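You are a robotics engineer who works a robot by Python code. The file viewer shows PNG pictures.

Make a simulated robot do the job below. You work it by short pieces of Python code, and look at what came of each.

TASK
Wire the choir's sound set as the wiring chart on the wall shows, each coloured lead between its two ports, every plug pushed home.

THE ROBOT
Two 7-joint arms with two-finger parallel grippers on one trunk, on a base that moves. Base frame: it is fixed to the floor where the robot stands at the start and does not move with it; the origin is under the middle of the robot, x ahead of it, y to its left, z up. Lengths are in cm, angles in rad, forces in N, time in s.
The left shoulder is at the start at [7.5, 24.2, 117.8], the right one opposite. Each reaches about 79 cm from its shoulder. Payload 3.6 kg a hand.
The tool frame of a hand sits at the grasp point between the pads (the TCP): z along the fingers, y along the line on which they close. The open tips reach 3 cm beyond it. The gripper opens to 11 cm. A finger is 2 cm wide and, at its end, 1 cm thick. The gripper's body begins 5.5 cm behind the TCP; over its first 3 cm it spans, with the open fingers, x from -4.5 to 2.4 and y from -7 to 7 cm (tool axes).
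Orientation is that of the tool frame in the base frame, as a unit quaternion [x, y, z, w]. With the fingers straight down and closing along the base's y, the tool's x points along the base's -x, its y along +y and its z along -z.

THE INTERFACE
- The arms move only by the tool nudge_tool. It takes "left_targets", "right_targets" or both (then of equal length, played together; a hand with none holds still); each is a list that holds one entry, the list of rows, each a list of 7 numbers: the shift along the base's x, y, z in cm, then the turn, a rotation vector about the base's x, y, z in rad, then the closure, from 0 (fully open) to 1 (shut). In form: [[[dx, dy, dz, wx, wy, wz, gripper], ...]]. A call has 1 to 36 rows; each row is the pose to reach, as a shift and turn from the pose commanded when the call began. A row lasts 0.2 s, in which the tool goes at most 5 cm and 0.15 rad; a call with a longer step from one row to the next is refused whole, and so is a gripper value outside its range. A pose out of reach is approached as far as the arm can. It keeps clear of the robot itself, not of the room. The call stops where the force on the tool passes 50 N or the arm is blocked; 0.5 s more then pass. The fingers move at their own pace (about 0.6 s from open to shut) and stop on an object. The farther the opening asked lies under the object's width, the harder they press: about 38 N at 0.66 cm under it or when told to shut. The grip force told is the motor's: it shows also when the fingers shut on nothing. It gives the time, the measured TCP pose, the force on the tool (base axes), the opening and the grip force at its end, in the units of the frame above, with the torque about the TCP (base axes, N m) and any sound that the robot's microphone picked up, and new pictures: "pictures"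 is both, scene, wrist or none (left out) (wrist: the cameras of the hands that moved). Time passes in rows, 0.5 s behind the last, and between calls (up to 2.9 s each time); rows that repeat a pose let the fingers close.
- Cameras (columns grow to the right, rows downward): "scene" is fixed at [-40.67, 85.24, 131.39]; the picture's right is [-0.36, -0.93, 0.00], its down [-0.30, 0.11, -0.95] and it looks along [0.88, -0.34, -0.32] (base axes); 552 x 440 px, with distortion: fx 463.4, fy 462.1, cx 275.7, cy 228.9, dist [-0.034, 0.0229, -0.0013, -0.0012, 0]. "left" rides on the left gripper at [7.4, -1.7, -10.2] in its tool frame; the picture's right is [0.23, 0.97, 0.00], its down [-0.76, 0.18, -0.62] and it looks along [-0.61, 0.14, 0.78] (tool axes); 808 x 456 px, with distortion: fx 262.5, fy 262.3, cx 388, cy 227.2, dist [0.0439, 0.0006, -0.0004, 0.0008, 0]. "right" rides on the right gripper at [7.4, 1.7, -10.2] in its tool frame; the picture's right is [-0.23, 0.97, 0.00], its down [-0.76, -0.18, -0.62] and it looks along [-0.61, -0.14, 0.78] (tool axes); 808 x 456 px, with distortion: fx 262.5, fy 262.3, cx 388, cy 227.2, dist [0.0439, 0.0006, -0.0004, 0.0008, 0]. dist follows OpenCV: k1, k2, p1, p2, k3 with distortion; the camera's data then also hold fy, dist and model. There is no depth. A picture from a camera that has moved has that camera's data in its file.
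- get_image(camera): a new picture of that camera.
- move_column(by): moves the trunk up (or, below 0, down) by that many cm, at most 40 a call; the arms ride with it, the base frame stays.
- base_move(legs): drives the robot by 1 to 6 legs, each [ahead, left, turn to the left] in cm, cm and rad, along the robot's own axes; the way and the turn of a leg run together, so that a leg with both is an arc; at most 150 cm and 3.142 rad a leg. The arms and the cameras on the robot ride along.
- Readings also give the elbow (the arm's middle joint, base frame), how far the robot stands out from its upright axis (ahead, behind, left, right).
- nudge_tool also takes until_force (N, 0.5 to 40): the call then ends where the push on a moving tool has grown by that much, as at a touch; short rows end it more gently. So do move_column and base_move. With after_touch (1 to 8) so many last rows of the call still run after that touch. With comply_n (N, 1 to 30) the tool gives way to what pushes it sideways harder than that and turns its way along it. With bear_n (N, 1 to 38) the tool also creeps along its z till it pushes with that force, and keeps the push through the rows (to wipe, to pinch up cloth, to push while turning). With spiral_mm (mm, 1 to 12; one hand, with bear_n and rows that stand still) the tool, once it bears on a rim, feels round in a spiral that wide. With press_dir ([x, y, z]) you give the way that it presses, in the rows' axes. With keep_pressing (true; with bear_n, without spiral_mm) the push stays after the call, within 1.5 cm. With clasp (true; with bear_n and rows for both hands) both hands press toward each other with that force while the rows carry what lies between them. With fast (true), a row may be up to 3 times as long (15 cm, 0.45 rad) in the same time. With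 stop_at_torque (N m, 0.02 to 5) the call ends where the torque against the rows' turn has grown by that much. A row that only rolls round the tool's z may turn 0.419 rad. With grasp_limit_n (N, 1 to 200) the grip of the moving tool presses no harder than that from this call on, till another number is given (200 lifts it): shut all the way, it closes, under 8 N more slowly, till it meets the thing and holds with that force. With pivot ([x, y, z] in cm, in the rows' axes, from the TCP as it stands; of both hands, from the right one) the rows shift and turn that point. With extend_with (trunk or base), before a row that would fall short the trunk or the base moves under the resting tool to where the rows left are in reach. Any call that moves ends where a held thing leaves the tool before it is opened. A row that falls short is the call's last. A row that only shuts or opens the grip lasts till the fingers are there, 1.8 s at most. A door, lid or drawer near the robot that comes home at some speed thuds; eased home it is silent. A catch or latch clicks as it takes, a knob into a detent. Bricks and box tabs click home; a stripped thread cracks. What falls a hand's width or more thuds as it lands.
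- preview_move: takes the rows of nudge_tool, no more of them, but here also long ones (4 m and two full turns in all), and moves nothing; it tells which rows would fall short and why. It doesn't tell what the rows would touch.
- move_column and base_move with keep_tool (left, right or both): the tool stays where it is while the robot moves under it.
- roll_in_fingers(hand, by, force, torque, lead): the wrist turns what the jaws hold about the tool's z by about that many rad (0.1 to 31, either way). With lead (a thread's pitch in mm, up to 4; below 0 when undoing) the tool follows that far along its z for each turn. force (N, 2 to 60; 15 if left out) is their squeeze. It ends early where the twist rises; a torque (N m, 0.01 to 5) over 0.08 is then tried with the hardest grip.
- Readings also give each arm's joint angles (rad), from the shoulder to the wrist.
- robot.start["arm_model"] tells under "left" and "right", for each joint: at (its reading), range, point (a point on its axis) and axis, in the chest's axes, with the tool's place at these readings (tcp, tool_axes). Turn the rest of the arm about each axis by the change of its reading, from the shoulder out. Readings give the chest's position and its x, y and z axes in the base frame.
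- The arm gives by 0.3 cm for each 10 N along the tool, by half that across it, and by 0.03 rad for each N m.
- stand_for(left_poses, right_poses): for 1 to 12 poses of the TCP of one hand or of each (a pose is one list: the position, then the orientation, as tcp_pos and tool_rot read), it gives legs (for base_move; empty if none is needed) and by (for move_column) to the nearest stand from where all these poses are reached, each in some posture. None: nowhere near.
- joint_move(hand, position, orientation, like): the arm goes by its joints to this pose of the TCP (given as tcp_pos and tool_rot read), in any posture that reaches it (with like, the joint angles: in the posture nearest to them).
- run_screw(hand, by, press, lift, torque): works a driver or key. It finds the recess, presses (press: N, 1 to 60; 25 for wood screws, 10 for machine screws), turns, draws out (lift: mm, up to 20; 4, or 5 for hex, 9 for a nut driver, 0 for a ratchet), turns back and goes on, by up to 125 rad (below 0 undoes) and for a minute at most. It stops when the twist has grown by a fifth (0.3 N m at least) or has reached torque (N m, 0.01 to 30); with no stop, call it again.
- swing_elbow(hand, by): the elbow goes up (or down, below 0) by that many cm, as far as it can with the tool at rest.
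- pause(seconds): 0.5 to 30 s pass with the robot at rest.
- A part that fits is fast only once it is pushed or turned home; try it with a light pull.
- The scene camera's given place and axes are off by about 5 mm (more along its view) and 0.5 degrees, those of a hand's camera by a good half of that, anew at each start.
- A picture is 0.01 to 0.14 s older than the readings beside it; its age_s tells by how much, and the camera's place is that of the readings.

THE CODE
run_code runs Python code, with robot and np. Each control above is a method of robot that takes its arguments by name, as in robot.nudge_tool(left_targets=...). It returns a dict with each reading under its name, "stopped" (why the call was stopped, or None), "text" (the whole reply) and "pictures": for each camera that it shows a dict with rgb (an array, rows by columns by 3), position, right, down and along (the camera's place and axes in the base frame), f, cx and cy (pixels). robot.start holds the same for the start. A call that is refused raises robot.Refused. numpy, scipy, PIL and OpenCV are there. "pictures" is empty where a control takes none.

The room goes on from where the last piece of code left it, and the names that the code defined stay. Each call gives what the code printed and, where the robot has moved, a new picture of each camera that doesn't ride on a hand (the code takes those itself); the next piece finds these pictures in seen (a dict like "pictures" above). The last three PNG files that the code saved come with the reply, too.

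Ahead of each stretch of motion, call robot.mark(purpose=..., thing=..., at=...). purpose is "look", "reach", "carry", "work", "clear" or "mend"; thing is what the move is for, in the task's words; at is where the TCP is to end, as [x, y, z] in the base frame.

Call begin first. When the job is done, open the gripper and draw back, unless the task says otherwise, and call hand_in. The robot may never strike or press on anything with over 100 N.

Request:
begin()

```text
The code runs in /workdir/runs/start0.
time: 0.0
left_tcp_pos: [28.7, 36.74, 115.46]
left_tool_rot: [0.0, 1.0, 0.0, 0.0]
left_force: [-0.5, 0.6, -0.8]
left_torque: [0.0, -0.03, 0.02]
left_grip_width: 10.96
left_finger_force: 0.0
left_joint angles: [0.545, 2.37, -0.148, 2.306, 2.819, -1.59, 0.883]
left_elbow: [1.47, 46.18, 139.2]
right_tcp_pos: [41.18, 1.63, 117.89]
right_tool_rot: [0.001, 1.0, 0.0, 0.0]
right_force: [0.2, -0.7, 0.1]
right_torque: [0.04, 0.01, -0.01]
right_grip_width: 11.01
right_finger_force: 0.1
right_joint angles: [2.29, 0.161, -1.634, 1.576, -1.648, 1.953, -2.372]
right_elbow: [33.8, -26.11, 134.63]
trunk travel left (down, up): [-29.4, 46.9]
robot x, y, heading: [0.42, 0.06, -0.002]
stands out: [47.1, 28.8, 53.9, 31.9]
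chest position: [5.54, 0.07, 118.04]
chest axes: [[0.9882, 0.0, -0.153], [0.0, 1.0, -0.0002], [0.153, 0.0002, 0.9882]]
at 0 s; pictures: scene
```

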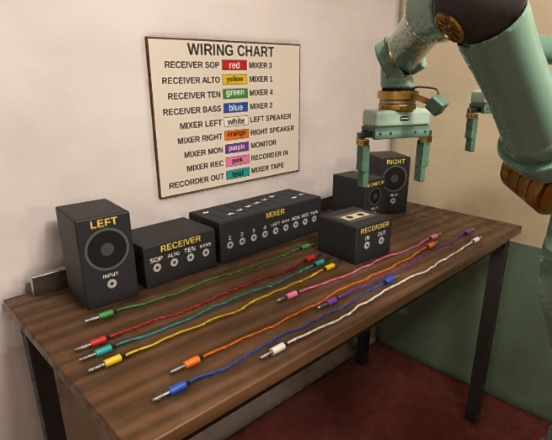

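```python
import numpy as np, cv2, json
from PIL import Image
print(robot.start.keys())
print(robot.start['arm_model'])
P={}
for c in ['scene','left','right']:
    r=robot.get_image(camera=c)
    print(r['text'])
    p=r['pictures'][c]; P[c]=p
    print({k:v for k,v in p.items() if k!='rgb'})
im=Image.fromarray(P['scene']['rgb']).resize((552*3,440*3),Image.LANCZOS); im.save('s0.png')
Image.fromarray(P['left']['rgb']).resize((808*2,456*2),Image.LANCZOS).save('l0.png')
Image.fromarray(P['right']['rgb']).resize((808*2,456*2),Image.LANCZOS).save('r0.png')
```

```text
dict_keys(['stopped', 'text', 'time', 'left_tcp_pos', 'left_tool_rot', 'left_force', 'left_torque', 'left_grip_width', 'left_finger_force', 'left_joint angles', 'left_elbow', 'right_tcp_pos', 'right_tool_rot', 'right_force', 'right_torque', 'right_grip_width', 'right_finger_force', 'right_joint angles', 'right_elbow', 'trunk travel left (down, up)', 'robot x, y, heading', 'stands out', 'chest position', 'chest axes', 'pictures', 'arm_model'])
{'left': {'at': [0.54437, 2.36981, -0.14783, 2.30593, 2.81783, -1.59017, 0.88401], 'range': [[-1.15192, 2.96706], [-0.40143, 2.56563], [-2.56563, 2.56563], [0.03491, 2.51327], [-2.86234, 2.86234], [-2.86234, 2.86234], [-3.00197, 3.00197]], 'point': [[1.95, 17.35, 0.02], [1.95, 24.15, 0.02], [-1.53, 30.68, 5.76], [-7.02, 46.21, 20.39], [2.38, 44.34, 21.66], [20.32, 36.71, 19.78], [21.16, 36.72, 14.35]], 'axis': [[0.0, -1.0, -0.0002], [0.8552, -0.0001, 0.5183], [0.3715, -0.6973, -0.613], [0.2315, 0.709, -0.6661], [-0.9161, 0.3893, 0.096], [-0.7385, -0.5493, 0.3911], [-0.1538, -0.0003, 0.9881]], 'slides': [False, False, False, False, False, False, False], 'tcp': [23.24, 36.72, 1.01], 'tool_axes': [[-0.9881, -0.0001, -0.1538], [-0.0001, 1.0, 0.0003], [0.1538, 0.0003, -0.9881]]},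 'right': {'at': [2.29057, 0.1604, -1.6338, 1.57603, -1.64759, 1.95233, -2.3719], 'range': [[-1.15192, 2.96706], [-0.40143, 2.56563], [-2.56563, 2.56563], [0.03491, 2.51327], [-2.86234, 2.86234], [-2.86234, 2.86234], [-3.00197, 3.00197]], 'point': [[1.95, -17.39, 0.02], [1.95, -24.19, 0.02], [8.89, -25.69, 6.11], [25.57, -26.3, 20.5], [29.19, -17.67, 22.9], [32.27, 1.64, 23.96], [33.11, 1.65, 18.53]], 'axis': [[0.0, -1.0, -0.0002], [0.6595, 0.0001, -0.7517], [0.7421, -0.1598, 0.651], [-0.6506, 0.0621, 0.7569], [0.1575, 0.986, 0.0545], [-0.5194, 0.6226, -0.5854], [0.152, 0.0009, -0.9884]], 'slides': [False, False, False, False, False, False, False], 'tcp': [35.16, 1.66, 5.18], 'tool_axes': [[-0.9884, 0.0005, -0.152], [0.0003, 1.0, 0.0009], [0.152, 0.0009, -0.9884]]}}
taken
{'position': array([-40.67,  85.24, 131.39]), 'right': array([-0.3596, -0.9331,  0.    ]), 'down': array([-0.2982,  0.1149, -0.9476]), 'along': array([ 0.8842, -0.3407, -0.3196]), 'f': 463.4, 'cx': 275.7, 'cy': 228.9, 'fy': 462.1, 'dist': array([-0.034 ,  0.0229, -0.0013, -0.0012,  0.    ]), 'model': 'radial', 'age_s': 0.047}
taken
{'position': array([ 21.32,  34.87, 125.74]), 'right': array([-0.2276,  0.9737, -0.001 ]), 'down': array([0.7607, 0.1785, 0.624 ]), 'along': array([ 0.6078,  0.1412, -0.7814]), 'f': 262.5, 'cx': 388.0, 'cy': 227.2, 'fy': 262.3, 'dist': array([ 0.0439,  0.0006, -0.0004,  0.0008,  0.    ]), 'model': 'radial', 'age_s': 0.032}
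taken
{'position': array([ 33.81,   3.39, 127.95]), 'right': array([ 0.2276,  0.9737, -0.    ]), 'down': array([ 0.763 , -0.1784,  0.6213]), 'along': array([ 0.605 , -0.1415, -0.7836]), 'f': 262.5, 'cx': 388.0, 'cy': 227.2, 'fy': 262.3, 'dist': array([ 0.0439,  0.0006, -0.0004,  0.0008,  0.    ]), 'model': 'radial', 'age_s': 0.018}
at 0 s; pictures: s0.png, l0.png, r0.png
```

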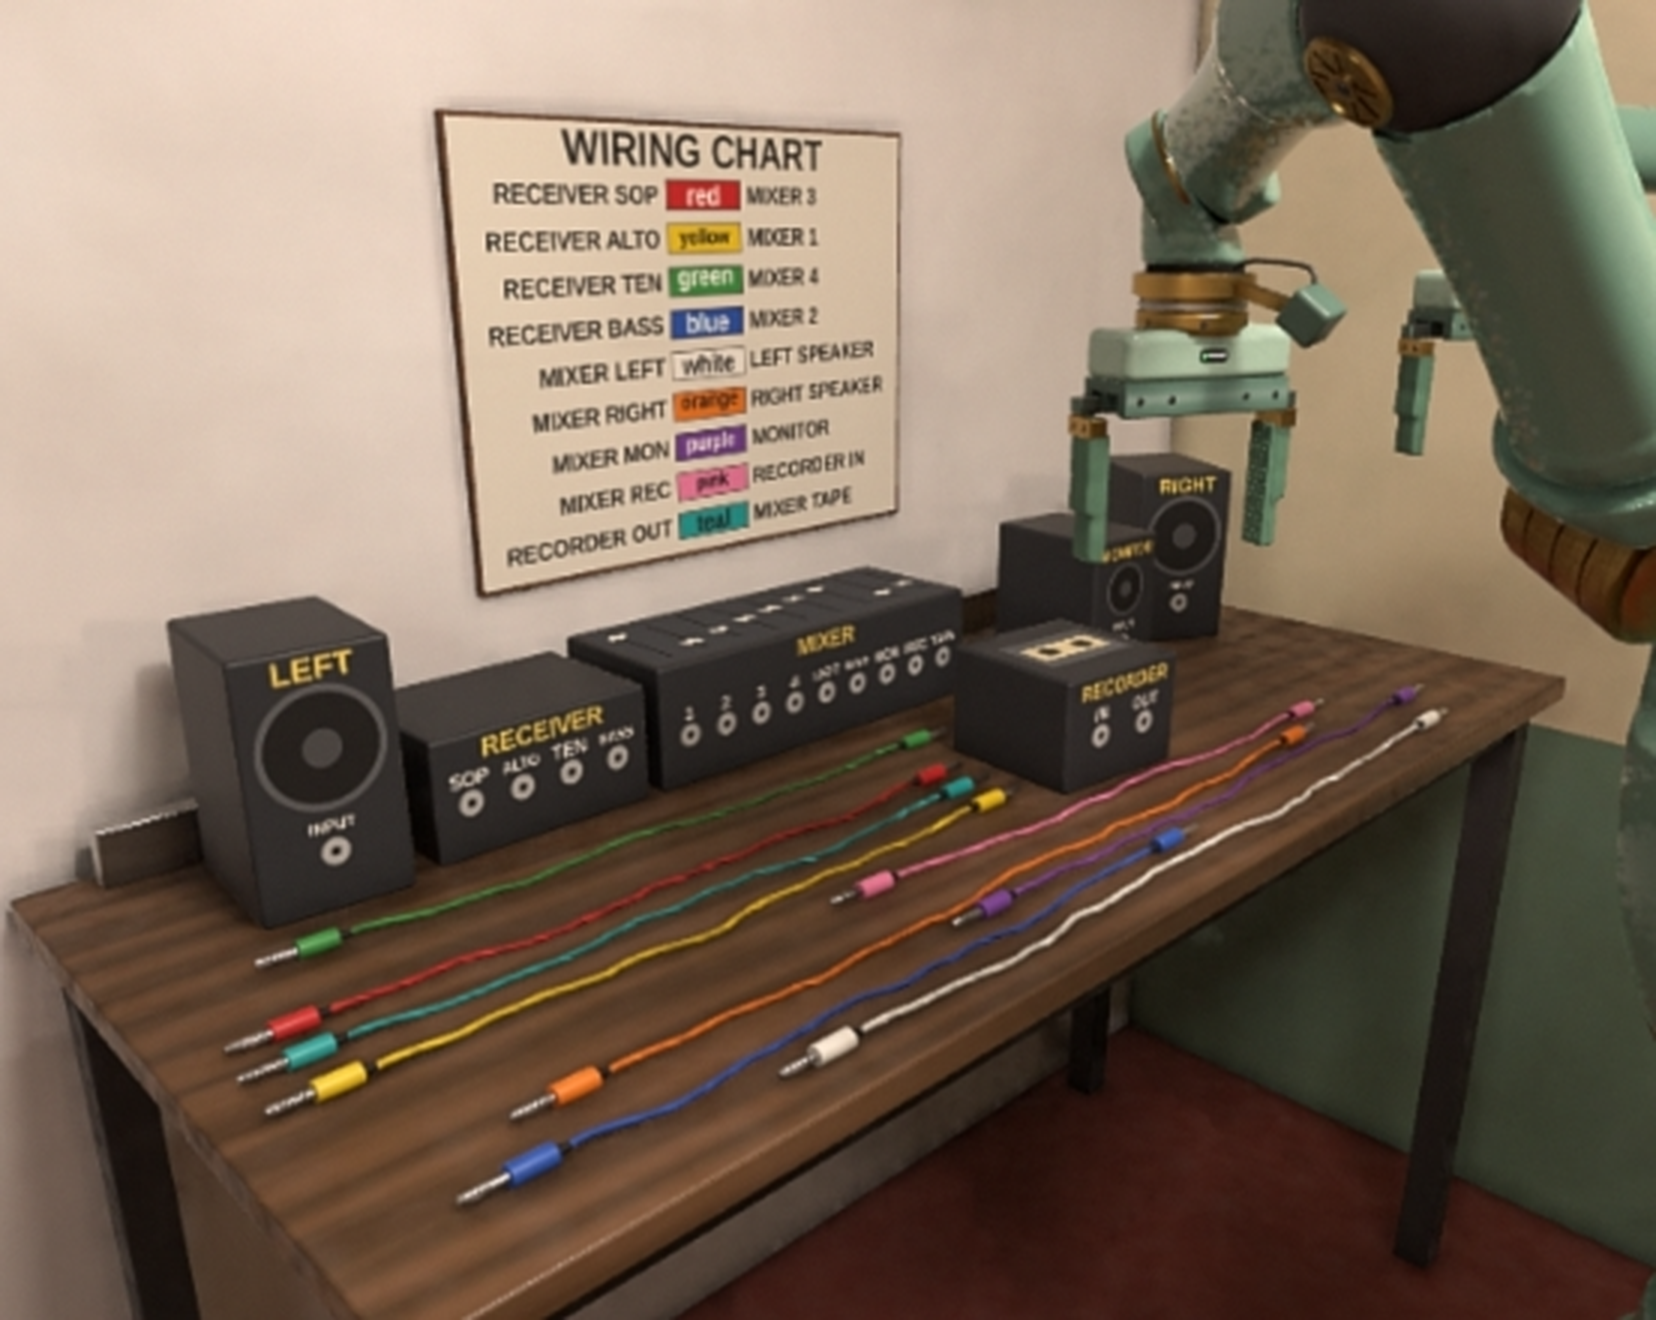

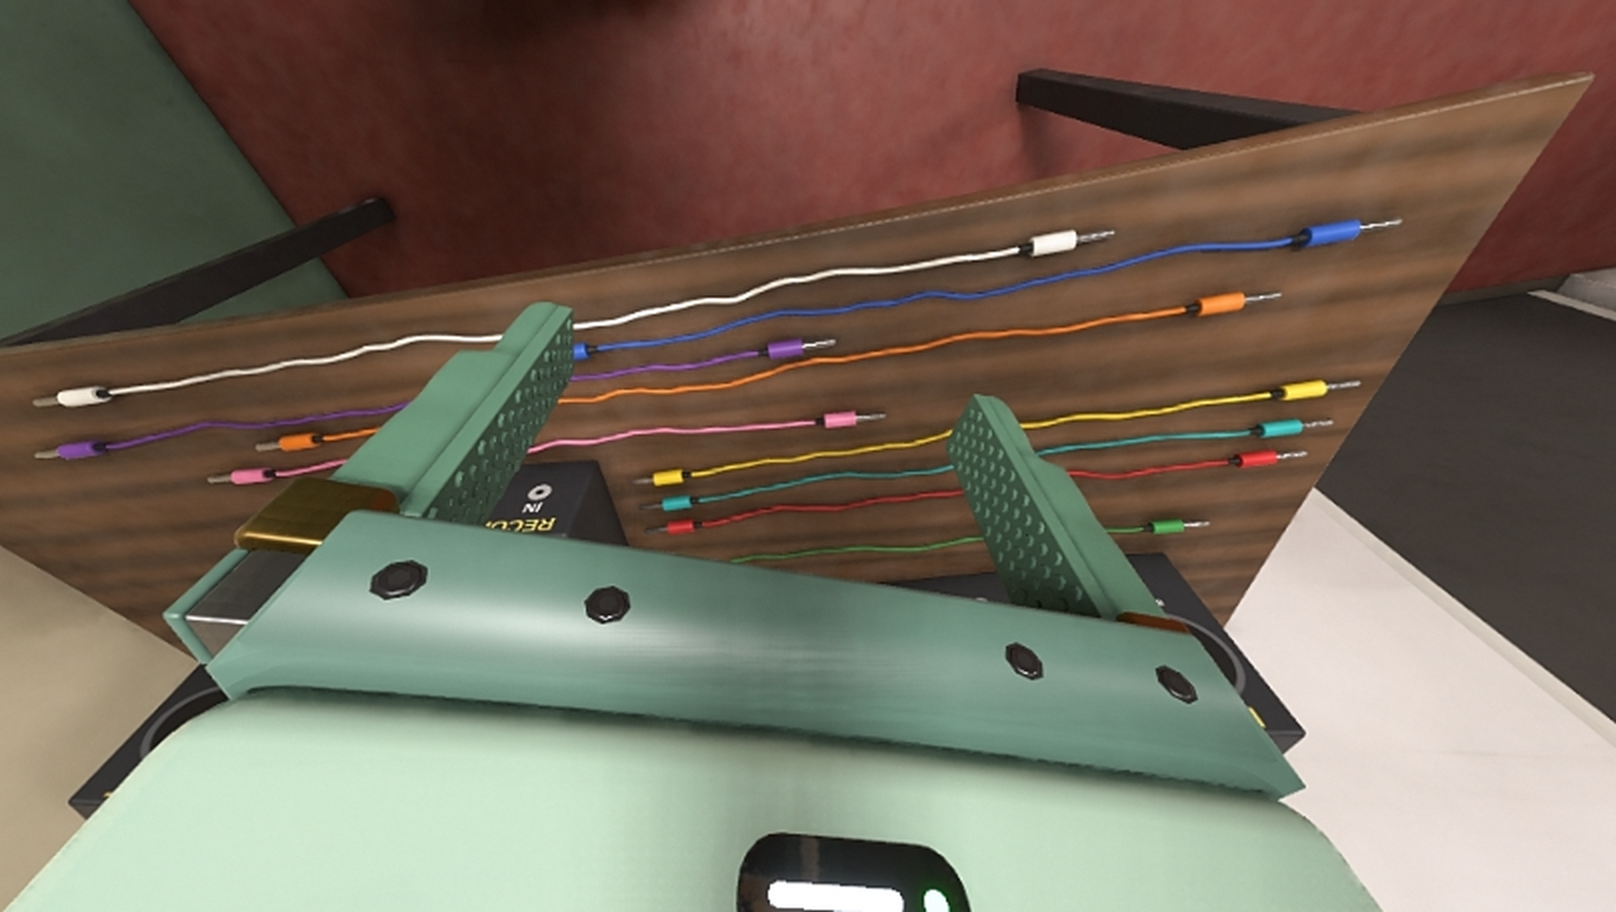

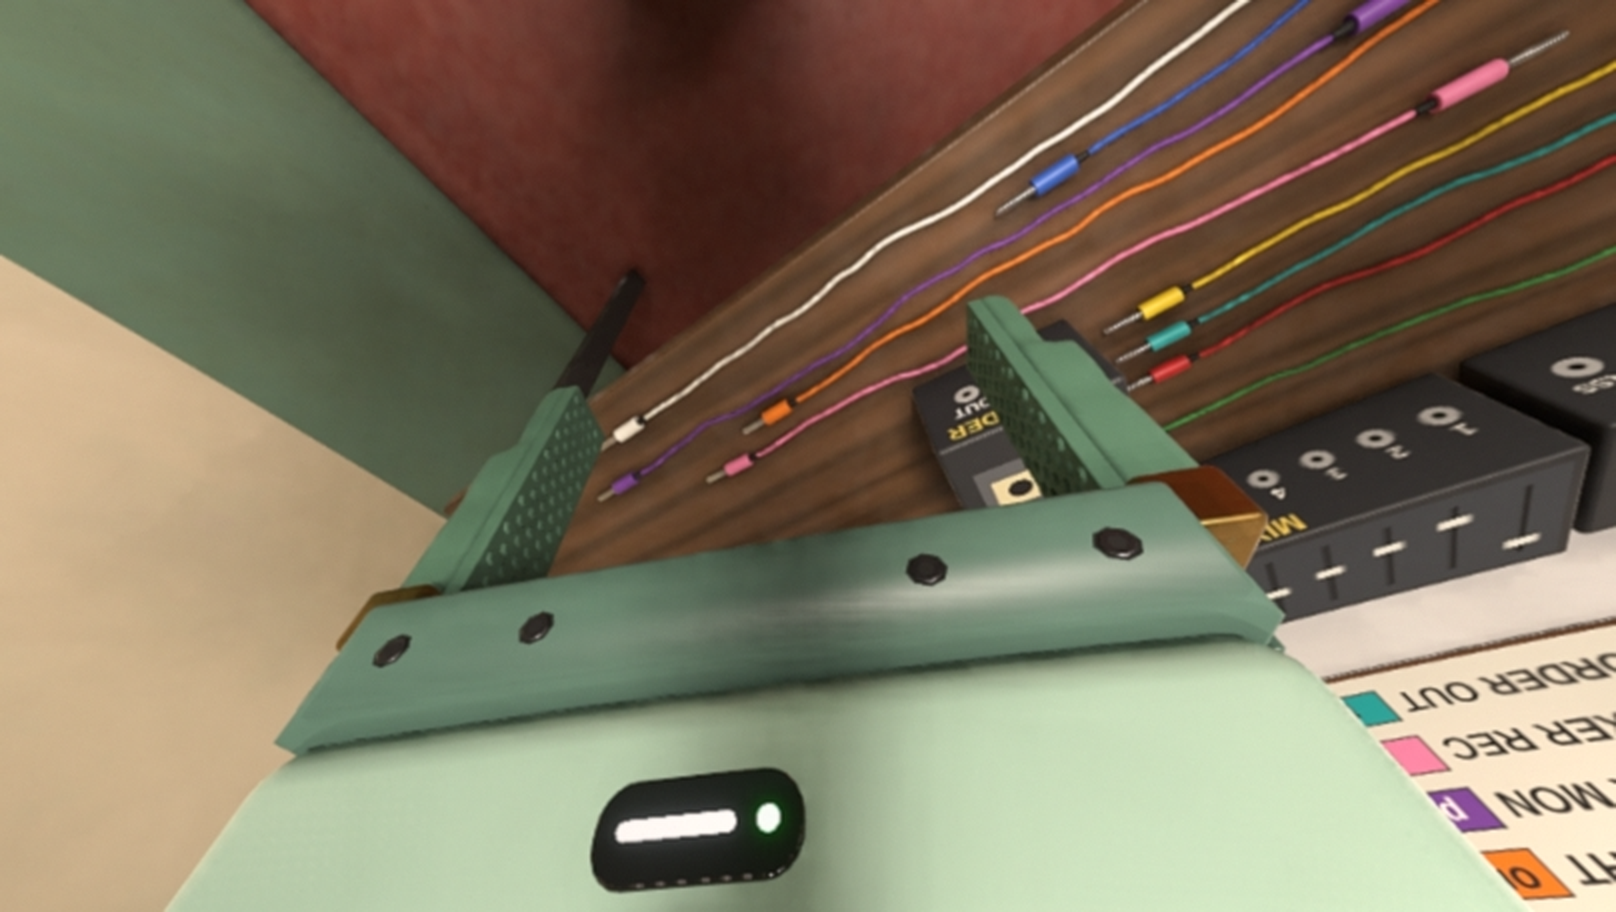

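```python
from scipy.spatial.transform import Rotation as Rot
def camR(p): return np.array([p['right'],p['down'],p['along']],float)
def Kmat(p): return np.array([[p['f'],0,p['cx']],[0,p.get('fy',p['f']),p['cy']],[0,0,1.]])
def ray(p,uv):
    n=cv2.undistortPoints(np.array([[uv]],float),Kmat(p),np.array(p['dist'],float)).ravel()
    d=camR(p).T@np.array([n[0],n[1],1.]); return np.array(p['position'],float), d/np.linalg.norm(d)
def proj(p,X):
    X=np.atleast_2d(np.array(X,float)); c=(X-p['position'])@camR(p).T
    uv,_=cv2.projectPoints(c,np.zeros(3),np.zeros(3),Kmat(p),np.array(p['dist'],float))
    return uv.reshape(-1,2)
def tri(obs):
    A=np.zeros((3,3));b=np.zeros(3);rs=[]
    for p,uv in obs:
        o,d=ray(p,uv);M=np.eye(3)-np.outer(d,d);A+=M;b+=M@o;rs.append((o,M))
    X=np.linalg.solve(A,b)
    return X,[round(float(np.linalg.norm(M@(X-o))),2) for o,M in rs]
def onplane(p,uv,ax,val):
    o,d=ray(p,uv); return o+d*(val-o[ax])/d[ax]
def crop(p,box,s,name,grid=0):
    x0,y0,x1,y1=box
    a=p['rgb'][y0:y1,x0:x1]
    a=cv2.resize(a,None,fx=s,fy=s,interpolation=cv2.INTER_CUBIC)
    Image.fromarray(a).save(name)
np.set_printoptions(precision=2,suppress=True)
S=lambda x,y:((x+.5)/3-.5,(y+.5)/3-.5)
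H=lambda x,y:((x+.5)/2-.5,(y+.5)/2-.5)
pl={ # scene, left, right
'greenL':(S(320,943),H(1167,526),None),
'redL':(S(294,1023),H(1257,459),None),
'tealL':(S(310,1052),H(1281,428),None),
'yellowL':(S(339,1081),H(1304,389),None),
'orangeL':(S(575,1085),H(1221,303),None),
'blueL':(S(532,1163),H(1333,232),None),
'whiteL':(S(833,1045),H(1053,241),None),
'pinkL':(S(875,885),H(840,420),H(1471,84)),
'purpleL':(S(995,903),H(786,349),None),
'redR':(S(931,774),H(680,526),H(1171,369)),
'tealR':(S(957,788),H(677,503),H(1169,335)),
'yellowR':(S(988,799),H(667,478),H(1162,302)),
'blueR':(S(1166,839),None,H(1055,175)),
'pinkR':(S(1300,709),H(250,476),H(738,466)),
'orangeR':(S(1293,735),H(297,442),H(776,413)),
'purpleR':(S(1404,695),H(78,450),H(624,484)),
'whiteR':(S(1428,718),H(80,397),H(629,430)),
'm1':(S(690,735),None,H(1439,415)),
'm2':(S(726,723),None,H(1375,438)),
'm3':(S(761,712),None,H(1316,459)),
'm4':(S(795,702),None,H(1263,479)),
'bass':(S(617,757),None,H(1576,367)),
'recin':(S(1100,736),H(540,492),None),
'recout':(S(1144,721),None,H(966,395)),
}
for k,v in pl.items():
    obs=[(P[c],uv) for c,uv in zip(['scene','left','right'],v) if uv is not None]
    print(k,*tri(obs))
crop(P['scene'],(180,160,420,290),6,'a.png')
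crop(P['scene'],(40,190,240,330),7,'b.png')
```

```text
greenL [54.2  87.66 82.9 ] [0.38, 0.38]
redL [43.78 89.62 82.86] [0.36, 0.36]
tealL [40.03 88.78 82.83] [0.39, 0.39]
yellowL [35.95 87.22 82.9 ] [0.33, 0.33]
orangeL [30.44 74.16 82.97] [0.33, 0.33]
blueL [24.13 77.81 82.95] [0.36, 0.36]
whiteL [28.86 58.37 82.92] [0.29, 0.29]
pinkL [48.49 47.36 82.88] [0.43, 0.46, 0.03]
purpleL [42.18 40.32 83.02] [0.44, 0.44]
redR [66.89 33.88 83.12] [0.31, 0.36, 0.05]
tealR [63.25 33.05 83.03] [0.35, 0.48, 0.13]
yellowR [59.72 31.68 83.13] [0.3, 0.43, 0.14]
blueR [46.9  21.73 82.99] [0.18, 0.18]
pinkR [68.8  -9.32 83.37] [0.43, 0.38, 0.16]
orangeR [62.96 -3.66 83.31] [0.5, 0.43, 0.18]
purpleR [ 68.39 -22.68  83.41] [0.51, 0.44, 0.27]
whiteR [ 61.28 -19.08  83.63] [0.59, 0.42, 0.34]
m1 [74.61 54.31 86.79] [0.0, 0.0]
m2 [76.26 50.36 86.85] [0.03, 0.03]
m3 [77.88 46.38 86.88] [0.04, 0.04]
m4 [79.45 42.42 86.95] [0.03, 0.03]
bass [71.63 61.74 86.75] [0.03, 0.03]
recin [61.08 19.85 86.96] [0.38, 0.38]
recout [62.27 14.13 87.2 ] [0.17, 0.17]
at 0 s; pictures: a.png, b.png
```

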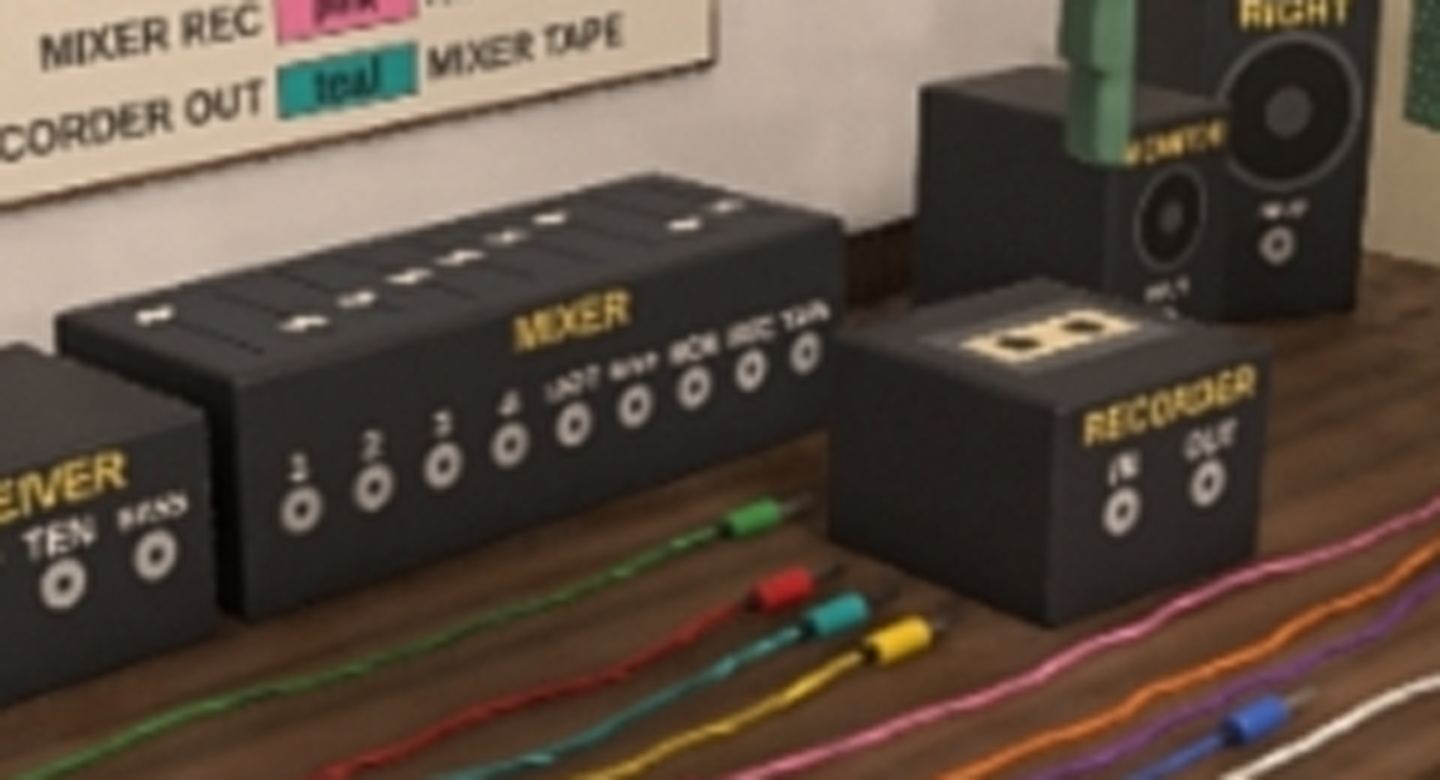

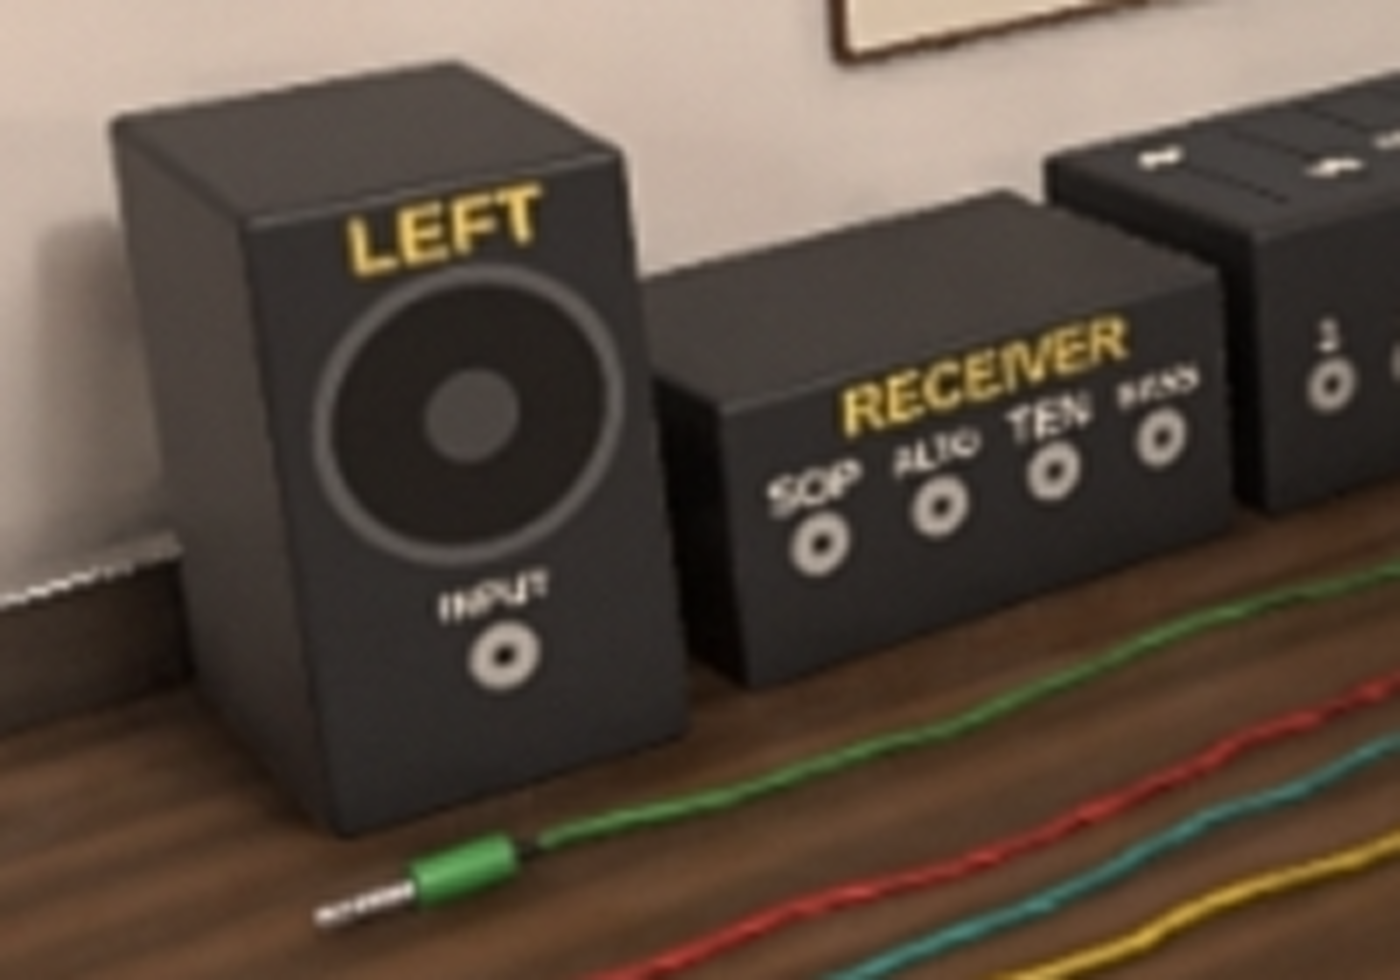

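```python
from scipy.optimize import least_squares
import copy
names=list(pl)
def adj(p,x):
    q=dict(p); R=Rot.from_rotvec(x[3:6]).as_matrix()
    q['position']=np.array(p['position'])+x[:3]
    for k in ['right','down','along']: q[k]=R@np.array(p[k])
    return q
X0=np.array([tri([(P[c],uv) for c,uv in zip(['scene','left','right'],pl[k]) if uv is not None])[0] for k in names])
def res(x):
    cams=[adj(P[c],x[6*i:6*i+6]) for i,c in enumerate(['scene','left','right'])]
    zp,zh=x[18:20]; X=x[20:].reshape(-1,3); r=[]
    for k,Xk in zip(names,X):
        for c,uv in zip(cams,pl[k]):
            if uv is not None: r+=list((proj(c,Xk)[0]-uv)/0.5)
        r.append((Xk[2]-(zp if k[-1] in 'LR' else zh))/0.03)
    r+=list(x[0:3]/0.4)+list(x[3:6]/0.007)+list(x[6:9]/0.2)+list(x[9:12]/0.005)+list(x[12:15]/0.2)+list(x[15:18]/0.005)
    return np.array(r)
s=least_squares(res,np.r_[np.zeros(18),83,87,X0.ravel()])
print(s.cost,np.round(s.x[:20],4).tolist())
C0={c:adj(P[c],s.x[6*i:6*i+6]) for i,c in enumerate(['scene','left','right'])}
sceneadj=s.x[:6].copy()
XX=dict(zip(names,s.x[20:].reshape(-1,3)))
zp,zh=s.x[18:20]
ports={'spkL':(335,851),'sop':(470,803),'alto':(522,786),'ten':(571,771),'bass':(617,757),'m1':(690,735),'m2':(726,723),'m3':(761,712),'m4':(795,702),'mleft':(826,692),'mright':(857,683),'mmon':(887,673),'mrec':(915,665),'mtape':(942,656),'recin':(1100,736),'recout':(1144,721),'spkR':(1178,602),'mon':(1123,640)}
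PT={k:onplane(C0['scene'],S(*v),2,zh) for k,v in ports.items()}
d=PT['m1']-PT['mtape']; th=np.arctan2(-d[0],d[1]); print('th',np.degrees(th))
def T(X):
    X=np.array(X,float); c,s_=np.cos(th),np.sin(th); return np.array([c*X[0]+s_*X[1],-s_*X[0]+c*X[1],X[2]])
def B(U):
    c,s_=np.cos(th),np.sin(th); return np.array([c*U[0]-s_*U[1],s_*U[0]+c*U[1],U[2]])
for k,v in PT.items(): print(k,v,T(v))
for k,v in XX.items(): print(k,v,T(v))
for nm,uv in {'tblFL?':(8,908),'tblFR':(1563,680),'tbl front':(470,1316),'tblBR':(1222,606),'LspkFL':(264,926),'LspkFR':(413,884),'LspkBL':(205,868),'rcvFL':(441,864),'rcvFR':(648,798),'mixFL':(663,789),'recFL':(1065,792),'recFR':(1168,756),'recBL':(955,749),'RspkFR':(1217,635)}.items():
    print(nm,T(onplane(C0['scene'],S(*uv),2,zp-0.75)))
def ortho(p,z,ur=(35,115),vr=(-65,85),s=10):
    us=np.arange(ur[1],ur[0],-1/s); vs=np.arange(vr[1],vr[0],-1/s)
    V,U=np.meshgrid(vs,us); c,s_=np.cos(th),np.sin(th)
    X=np.stack([c*U-s_*V,s_*U+c*V,0*U+z],-1).reshape(-1,3)
    cc=(X-p['position'])@camR(p).T
    x=cc[:,0]/cc[:,2];y=cc[:,1]/cc[:,2];r2=x*x+y*y;k1,k2,p1,p2,k3=p['dist']
    f=1+k1*r2+k2*r2*r2
    xd=x*f+2*p1*x*y+p2*(r2+2*x*x);yd=y*f+p1*(r2+2*y*y)+2*p2*x*y
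    mx=(xd*p['f']+p['cx']);my=(yd*p['fy']+p['cy']); mx[cc[:,2]<0.5]=-1
    im=cv2.remap(p['rgb'],mx.reshape(U.shape).astype('f4'),my.reshape(U.shape).astype('f4'),cv2.INTER_CUBIC)
    im=np.ascontiguousarray(im)
    st=10 if ur[1]-ur[0]>30 else 2
    for u in range(int(np.ceil(ur[0]/st))*st,int(ur[1])+1,st):
        y=int((ur[1]-u)*s); cv2.line(im,(0,y),(12,y),(255,255,0),1); cv2.putText(im,str(u),(14,y+4),0,0.45,(255,255,0),1)
    for v in range(int(np.ceil(vr[0]/st))*st,int(vr[1])+1,st):
        x=int((vr[1]-v)*s); cv2.line(im,(x,0),(x,12),(255,255,0),1); cv2.putText(im,str(v),(x-8,26),0,0.45,(255,255,0),1)
    return im
Image.fromarray(ortho(C0['scene'],zp)).save('a.png')
Image.fromarray(ortho(C0['left'],zp)).save('b.png')
Image.fromarray(ortho(C0['right'],zp)).save('c.png')
```

```text
11.430551920694814 [0.1826, 0.1492, 0.08, 0.0044, -0.0022, 0.0034, 0.0454, 0.0001, -0.2908, 0.0036, 0.0014, 0.0027, -0.0911, -0.0374, 0.2707, 0.0035, -0.0036, 0.0006, 82.945, 86.9636]
th 23.028150378452736
spkL [60.8  86.45 86.96] [89.77 55.77 86.96]
sop [66.4  75.82 86.96] [90.76 43.8  86.96]
alto [68.47 71.31 86.96] [90.91 38.84 86.96]
ten [70.3  66.86 86.96] [90.85 34.03 86.96]
bass [72.09 62.46 86.96] [90.78 29.29 86.96]
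m1 [75.07 55.03 86.96] [90.62 21.28 86.96]
m2 [76.93 51.04 86.96] [90.77 16.88 86.96]
m3 [78.64 47.04 86.96] [90.78 12.52 86.96]
m4 [80.19 43.05 86.96] [90.64  8.25 86.96]
mleft [81.91 39.16 86.96] [90.7   4.   86.96]
mright [83.4  35.24 86.96] [90.54 -0.2  86.96]
mmon [85.3  31.12 86.96] [90.67 -4.73 86.96]
mrec [86.72 27.3  86.96] [90.49 -8.79 86.96]
mtape [88.56 23.29 86.96] [ 90.62 -13.2   86.96]
recin [61.05 20.46 86.96] [64.19 -5.05 86.96]
recout [62.99 14.53 86.96] [ 63.65 -11.27  86.96]
spkR [ 98.03 -13.16  86.96] [ 85.07 -50.45  86.96]
mon [86.51  1.97 86.96] [ 80.39 -32.03  86.96]
greenL [54.27 88.2  82.94] [84.45 59.94 82.94]
redL [43.81 90.1  82.94] [75.56 65.79 82.94]
tealL [40.04 89.23 82.94] [71.75 66.46 82.94]
yellowL [35.99 87.68 82.95] [67.42 66.62 82.95]
orangeL [30.52 74.59 82.95] [57.27 56.71 82.95]
blueL [24.19 78.22 82.95] [52.86 62.53 82.95]
whiteL [28.97 58.74 82.94] [49.64 42.73 82.94]
pinkL [48.63 47.84 82.94] [63.47 25.01 82.94]
purpleL [42.35 40.78 82.95] [54.92 20.96 82.95]
redR [67.29 34.39 82.95] [75.38  5.33 82.95]
tealR [63.55 33.52 82.94] [71.6   5.99 82.94]
yellowR [60.03 32.16 82.95] [67.82  6.12 82.95]
blueR [47.25 22.21 82.94] [52.17  1.95 82.94]
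pinkR [69.44 -9.16 82.94] [ 60.32 -35.6   82.94]
orangeR [63.49 -3.42 82.94] [ 57.1  -27.99  82.94]
purpleR [ 69.07 -22.65  82.94] [ 54.71 -47.86  82.94]
whiteR [ 62.05 -19.23  82.95] [ 49.58 -41.97  82.95]
m1 [75.08 55.   86.96] [90.62 21.25 86.96]
m2 [76.79 51.04 86.96] [90.64 16.93 86.96]
m3 [78.46 47.04 86.96] [90.61 12.6  86.96]
m4 [80.14 43.11 86.97] [90.62  8.32 86.97]
bass [72.03 62.44 86.96] [90.71 29.29 86.96]
recin [61.07 20.46 86.96] [64.2  -5.06 86.96]
recout [62.95 14.55 86.96] [ 63.63 -11.23  86.96]
tblFL? [107.58  74.27  82.19]
tblFR [ 45.13 -67.65  82.19]
tbl front [45.99 70.39 82.19]
tblBR [ 89.28 -68.39  82.19]
LspkFL [91.11 61.29 82.19]
LspkFR [89.73 49.94 82.19]
LspkBL [104.1   60.68  82.19]
rcvFL [91.44 46.54 82.19]
rcvFR [90.66 26.28 82.19]
mixFL [91.39 24.03 82.19]
recFL [65.18 -1.52 82.19]
recFR [ 63.59 -15.83  82.19]
recBL [79.36 -2.62 82.19]
RspkFR [ 82.39 -55.75  82.19]
at 0 s; pictures: a.png, b.png, c.png
```

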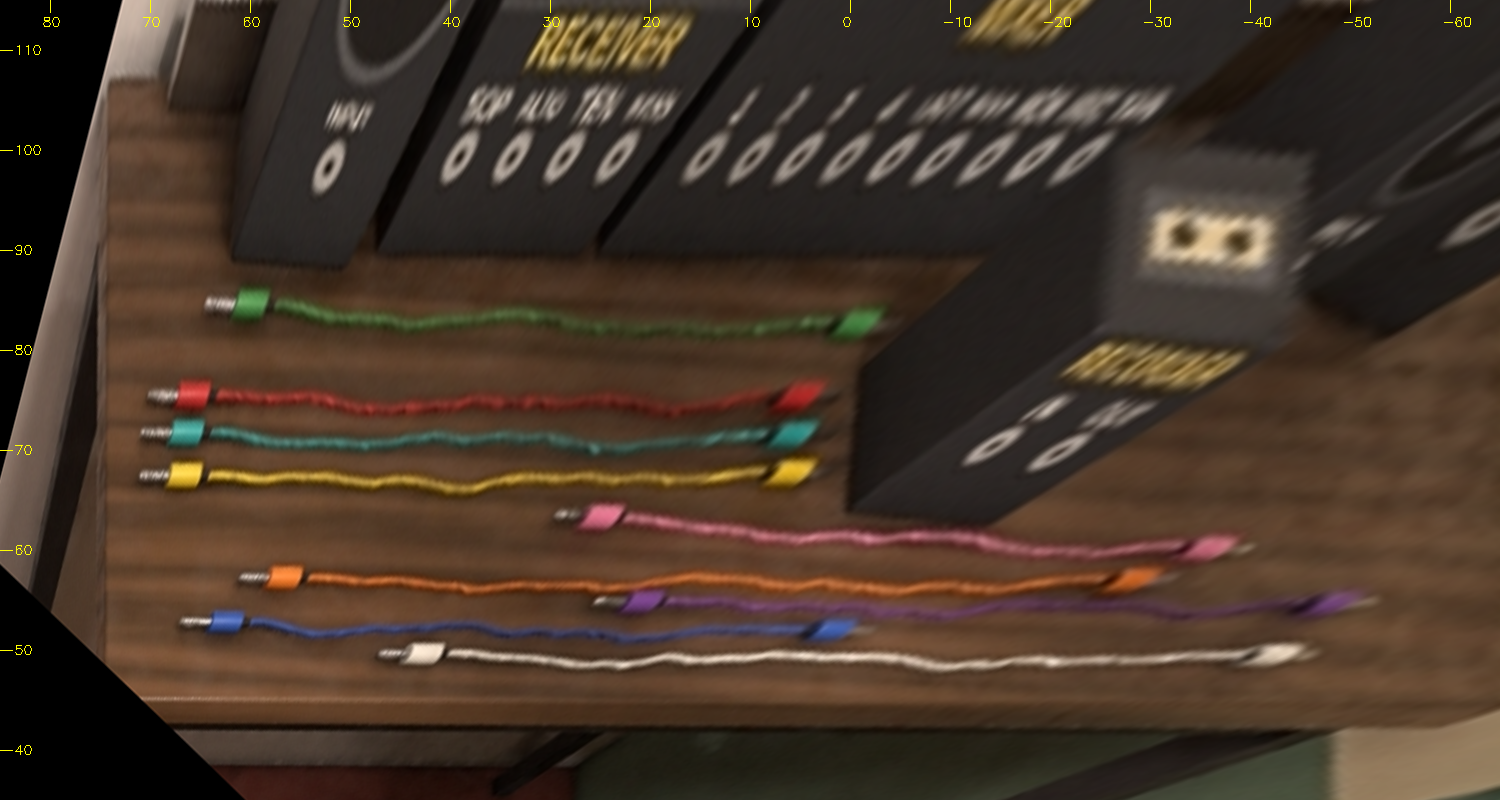

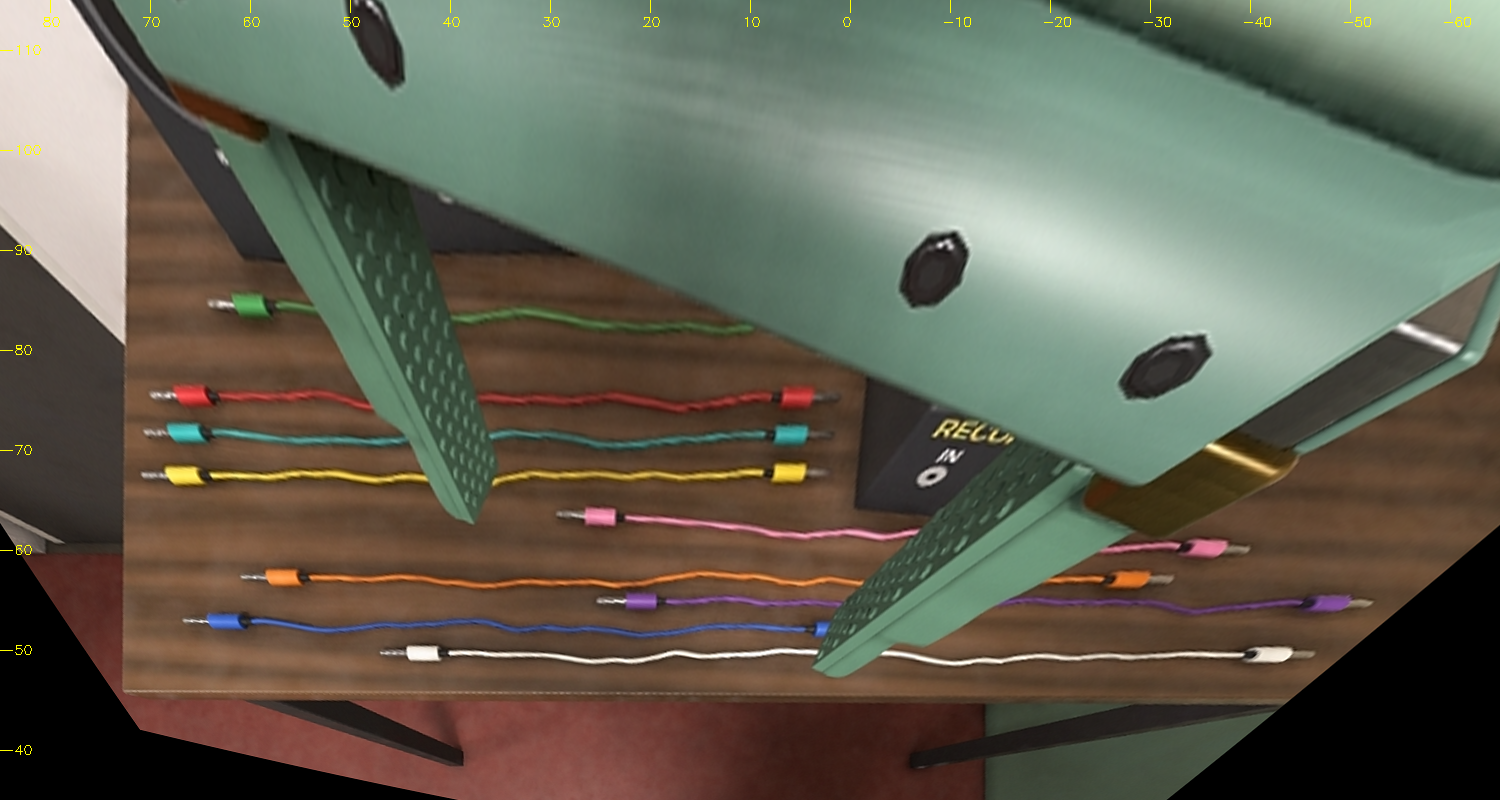

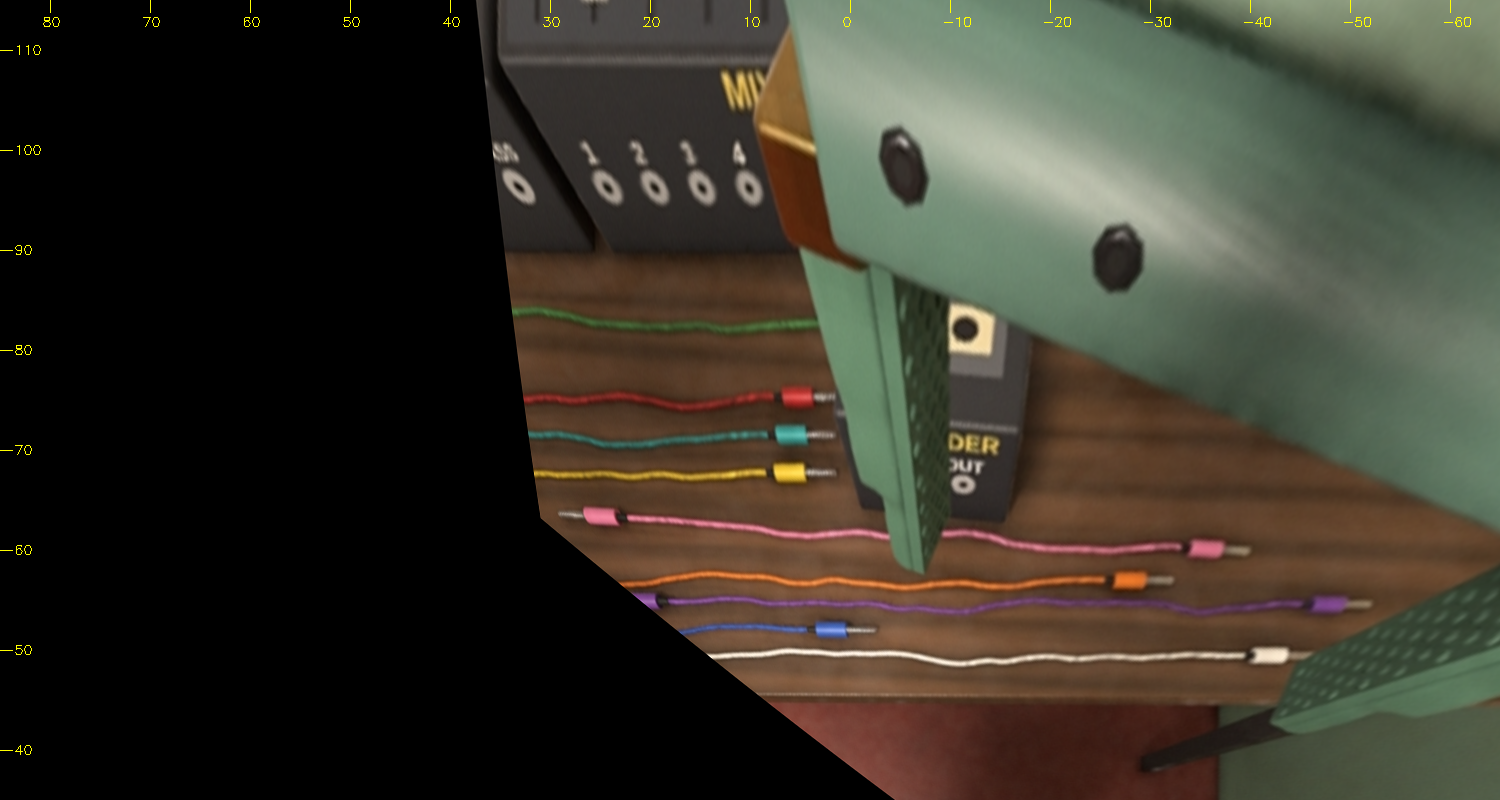

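```python
AM=robot.start['arm_model']
def fk(h,q,full=False):
    m=AM[h];R=np.eye(3);t=np.zeros(3);pts=[];axs=[]
    for i in range(7):
        a=np.array(m['axis'][i]);a=a/np.linalg.norm(a);p=np.array(m['point'][i])
        pts.append(R@p+t);axs.append(R@a)
        Ri=Rot.from_rotvec(a*(q[i]-m['at'][i])).as_matrix()
        t=R@(p-Ri@p)+t;R=R@Ri
    P_=R@np.array(m['tcp'])+t;Rt=R@np.array(m['tool_axes']).T
    return (P_,Rt,np.array(pts),np.array(axs)) if full else (P_,Rt)
R0=Rot.from_quat([0,1,0,0])
def ori(psi,a): # psi: heading of the pin in table frame (deg), a: tilt (deg)
    return Rot.from_euler('z',th+np.radians(psi))*Rot.from_euler('y',-np.radians(a))*R0
def pose(U,psi,a): return list(map(float,B(U)))+list(map(float,ori(psi,a).as_quat()))
tests={
'green':([pose([84.4,59,85.5],90,20),pose([88,34,89.5],0,20)],[pose([82.7,0.5,85.5],-90,20),pose([88,8.3,89.5],0,20)]),
'greenpick':([pose([84.4,59,85.5],90,20)],[pose([82.7,0.5,85.5],-90,20)]),
'blue':([pose([52.9,61.5,85.5],90,20),pose([88,29,89.5],0,20)],[pose([52.2,3,85.5],-90,20),pose([88,17,89.5],0,20)]),
'purple':([pose([54.9,20,85.5],90,20),pose([88,-4.6,89.5],0,20)],[pose([54.7,-47,85.5],-90,25),pose([78,-32,89.5],0,25)]),
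}
for k,(l,r) in tests.items():
    o=robot.stand_for(left_poses=l,right_poses=r); print(k,o['text'])
# body outline of the robot and heights of devices from the scene picture
p=C0['scene']
for nm,uv,u in [('mixer top FL',(660,672),90.7),('rcv top FL',(430,746),90.8),('rec top FL',(1067,683),64.5),('Lspk top FL',(224,666),90.3),('Rspk top FR',(1230,470),83)]:
    o,d=ray(p,S(*uv));o=T(o);d=T(d);print(nm,o+d*(u-o[0])/d[0])
```

```text
green legs: [[22.5, 37.5, 0.0], [0.0, 0.0, 0.262]]
by: 0.0
greenpick legs: [[22.5, 37.5, 0.0], [0.0, 0.0, 0.262]]
by: 0.0
blue legs: [[15.0, 30.0, 0.0], [0.0, 0.0, 0.262]]
by: 0.0
purple legs: [[30.0, 15.0, 0.0]]
by: 10.0
mixer top FL [90.7  24.27 93.68]
rcv top FL [90.8  46.74 92.69]
rec top FL [64.5   0.   93.16]
Lspk top FL [ 90.3   61.59 102.71]
Rspk top FR [ 83.   -56.51 102.77]
at 0 s; pictures: scene
```

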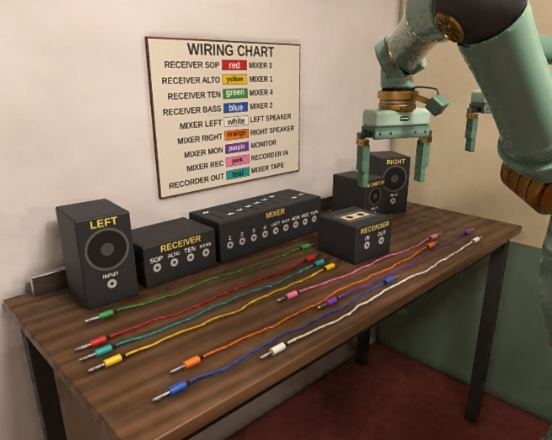

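```python
st=robot.start
def ik(h,pos,Rt,q0,w=0.0,qref=None,it=60):
    lo,hi=np.array(AM[h]['range']).T; q=np.array(q0,float)
    for _ in range(it):
        P_,R_,pts,axs=fk(h,q,True)
        e=np.r_[pos-P_,20*Rot.from_matrix(Rt@R_.T).as_rotvec()]
        if np.linalg.norm(e)<0.01: break
        J=np.vstack([np.cross(axs,P_-pts).T,20*axs.T])
        m=np.minimum(q-lo,hi-q); W=np.clip(m/0.3,0.05,1)
        Jw=J*W
        dq=W*(Jw.T@np.linalg.solve(Jw@Jw.T+1.0*np.eye(6),e))
        n=np.abs(dq).max()
        if n>0.3:dq*=0.3/n
        q=np.clip(q+dq,lo,hi)
    P_,R_=fk(h,q)
    return q,np.linalg.norm(np.r_[pos-P_,20*Rot.from_matrix(Rt@R_.T).as_rotvec()])
def chest_at(bu,bv,head=0,cx=5.12,cz=118.04,pit=0.1536):
    Rz=Rot.from_euler('z',th+head); c=B([bu,bv,0])+Rz.apply([cx,0,cz]); return c,(Rz*Rot.from_euler('y',pit)).as_matrix()
def tochest(ch,ps):
    c,R=ch; return R.T@(np.array(ps[:3])-c),R.T@Rot.from_quat(ps[3:]).as_matrix()
rng=np.random.default_rng(0)
def anyik(h,ch,ps,n=12):
    lo,hi=np.array(AM[h]['range']).T;out=[]
    for i in range(n):
        q,e=ik(h,*tochest(ch,ps),AM[h]['at'] if i==0 else rng.uniform(lo,hi))
        out.append((e,q))
    return out
for bu in [20,24,28,32]:
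  for cz in [118,108]:
    ch=chest_at(bu,30,cz=cz)
    print(bu,cz,[round(min(e for e,q in anyik(h,ch,ps,6)),1) for h,ls in zip(['left','right'],tests['green']) for ps in ls])
# what does the preview say of far poses
for dx,dz in [(30,-25),(40,-30),(45,-30),(50,-30),(60,-30)]:
    o=robot.preview_move(left_targets=[[[dx,-10,dz,0,-0.35,0,0]]]); print(dx,dz,o['text'])
```

```text
20 118 [np.float64(0.0), np.float64(0.0), np.float64(0.0), np.float64(0.0)]
20 108 [np.float64(0.0), np.float64(2.0), np.float64(0.0), np.float64(0.0)]
24 118 [np.float64(0.0), np.float64(0.0), np.float64(0.0), np.float64(0.0)]
24 108 [np.float64(0.0), np.float64(0.0), np.float64(0.0), np.float64(0.0)]
28 118 [np.float64(0.0), np.float64(0.0), np.float64(0.0), np.float64(0.0)]
28 108 [np.float64(0.0), np.float64(0.0), np.float64(0.0), np.float64(0.0)]
32 118 [np.float64(0.0), np.float64(0.0), np.float64(0.0), np.float64(0.0)]
32 108 [np.float64(0.0), np.float64(0.0), np.float64(0.0), np.float64(0.0)]
30 -25 every row is in reach
40 -30 left hand would fall short: row 1 (row 1: joint 1, 2 at its end (1 is at the shoulder); short by 8.0 cm and 0.052 rad; another posture of the arm reaches the last pose; with extend_with the robot looks for a place from which the rows are in reach)
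45 -30 left hand would fall short: row 1 (row 1: joint 1, 2 at its end (1 is at the shoulder); short by 12.4 cm and 0.087 rad; the last pose is in reach with the trunk moved by -15.0 cm; with extend_with the robot looks for a place from which the rows are in reach)
50 -30 left hand would fall short: row 1 (row 1: joint 1, 2 at its end (1 is at the shoulder); short by 17.0 cm and 0.105 rad; the last pose is in reach with the trunk moved by -25.0 cm; with extend_with the robot looks for a place from which the rows are in reach)
60 -30 left hand would fall short: row 1 (row 1: joint 1, 2 at its end (1 is at the shoulder); short by 26.6 cm and 0.14 rad; no clear posture reaches the last pose from here; it does with the base 20.0 cm ahead and 0.0 to the left and the trunk moved by -15.0; with extend_with the robot looks for a place from which the rows are in reach)
at 0 s; pictures: scene
```

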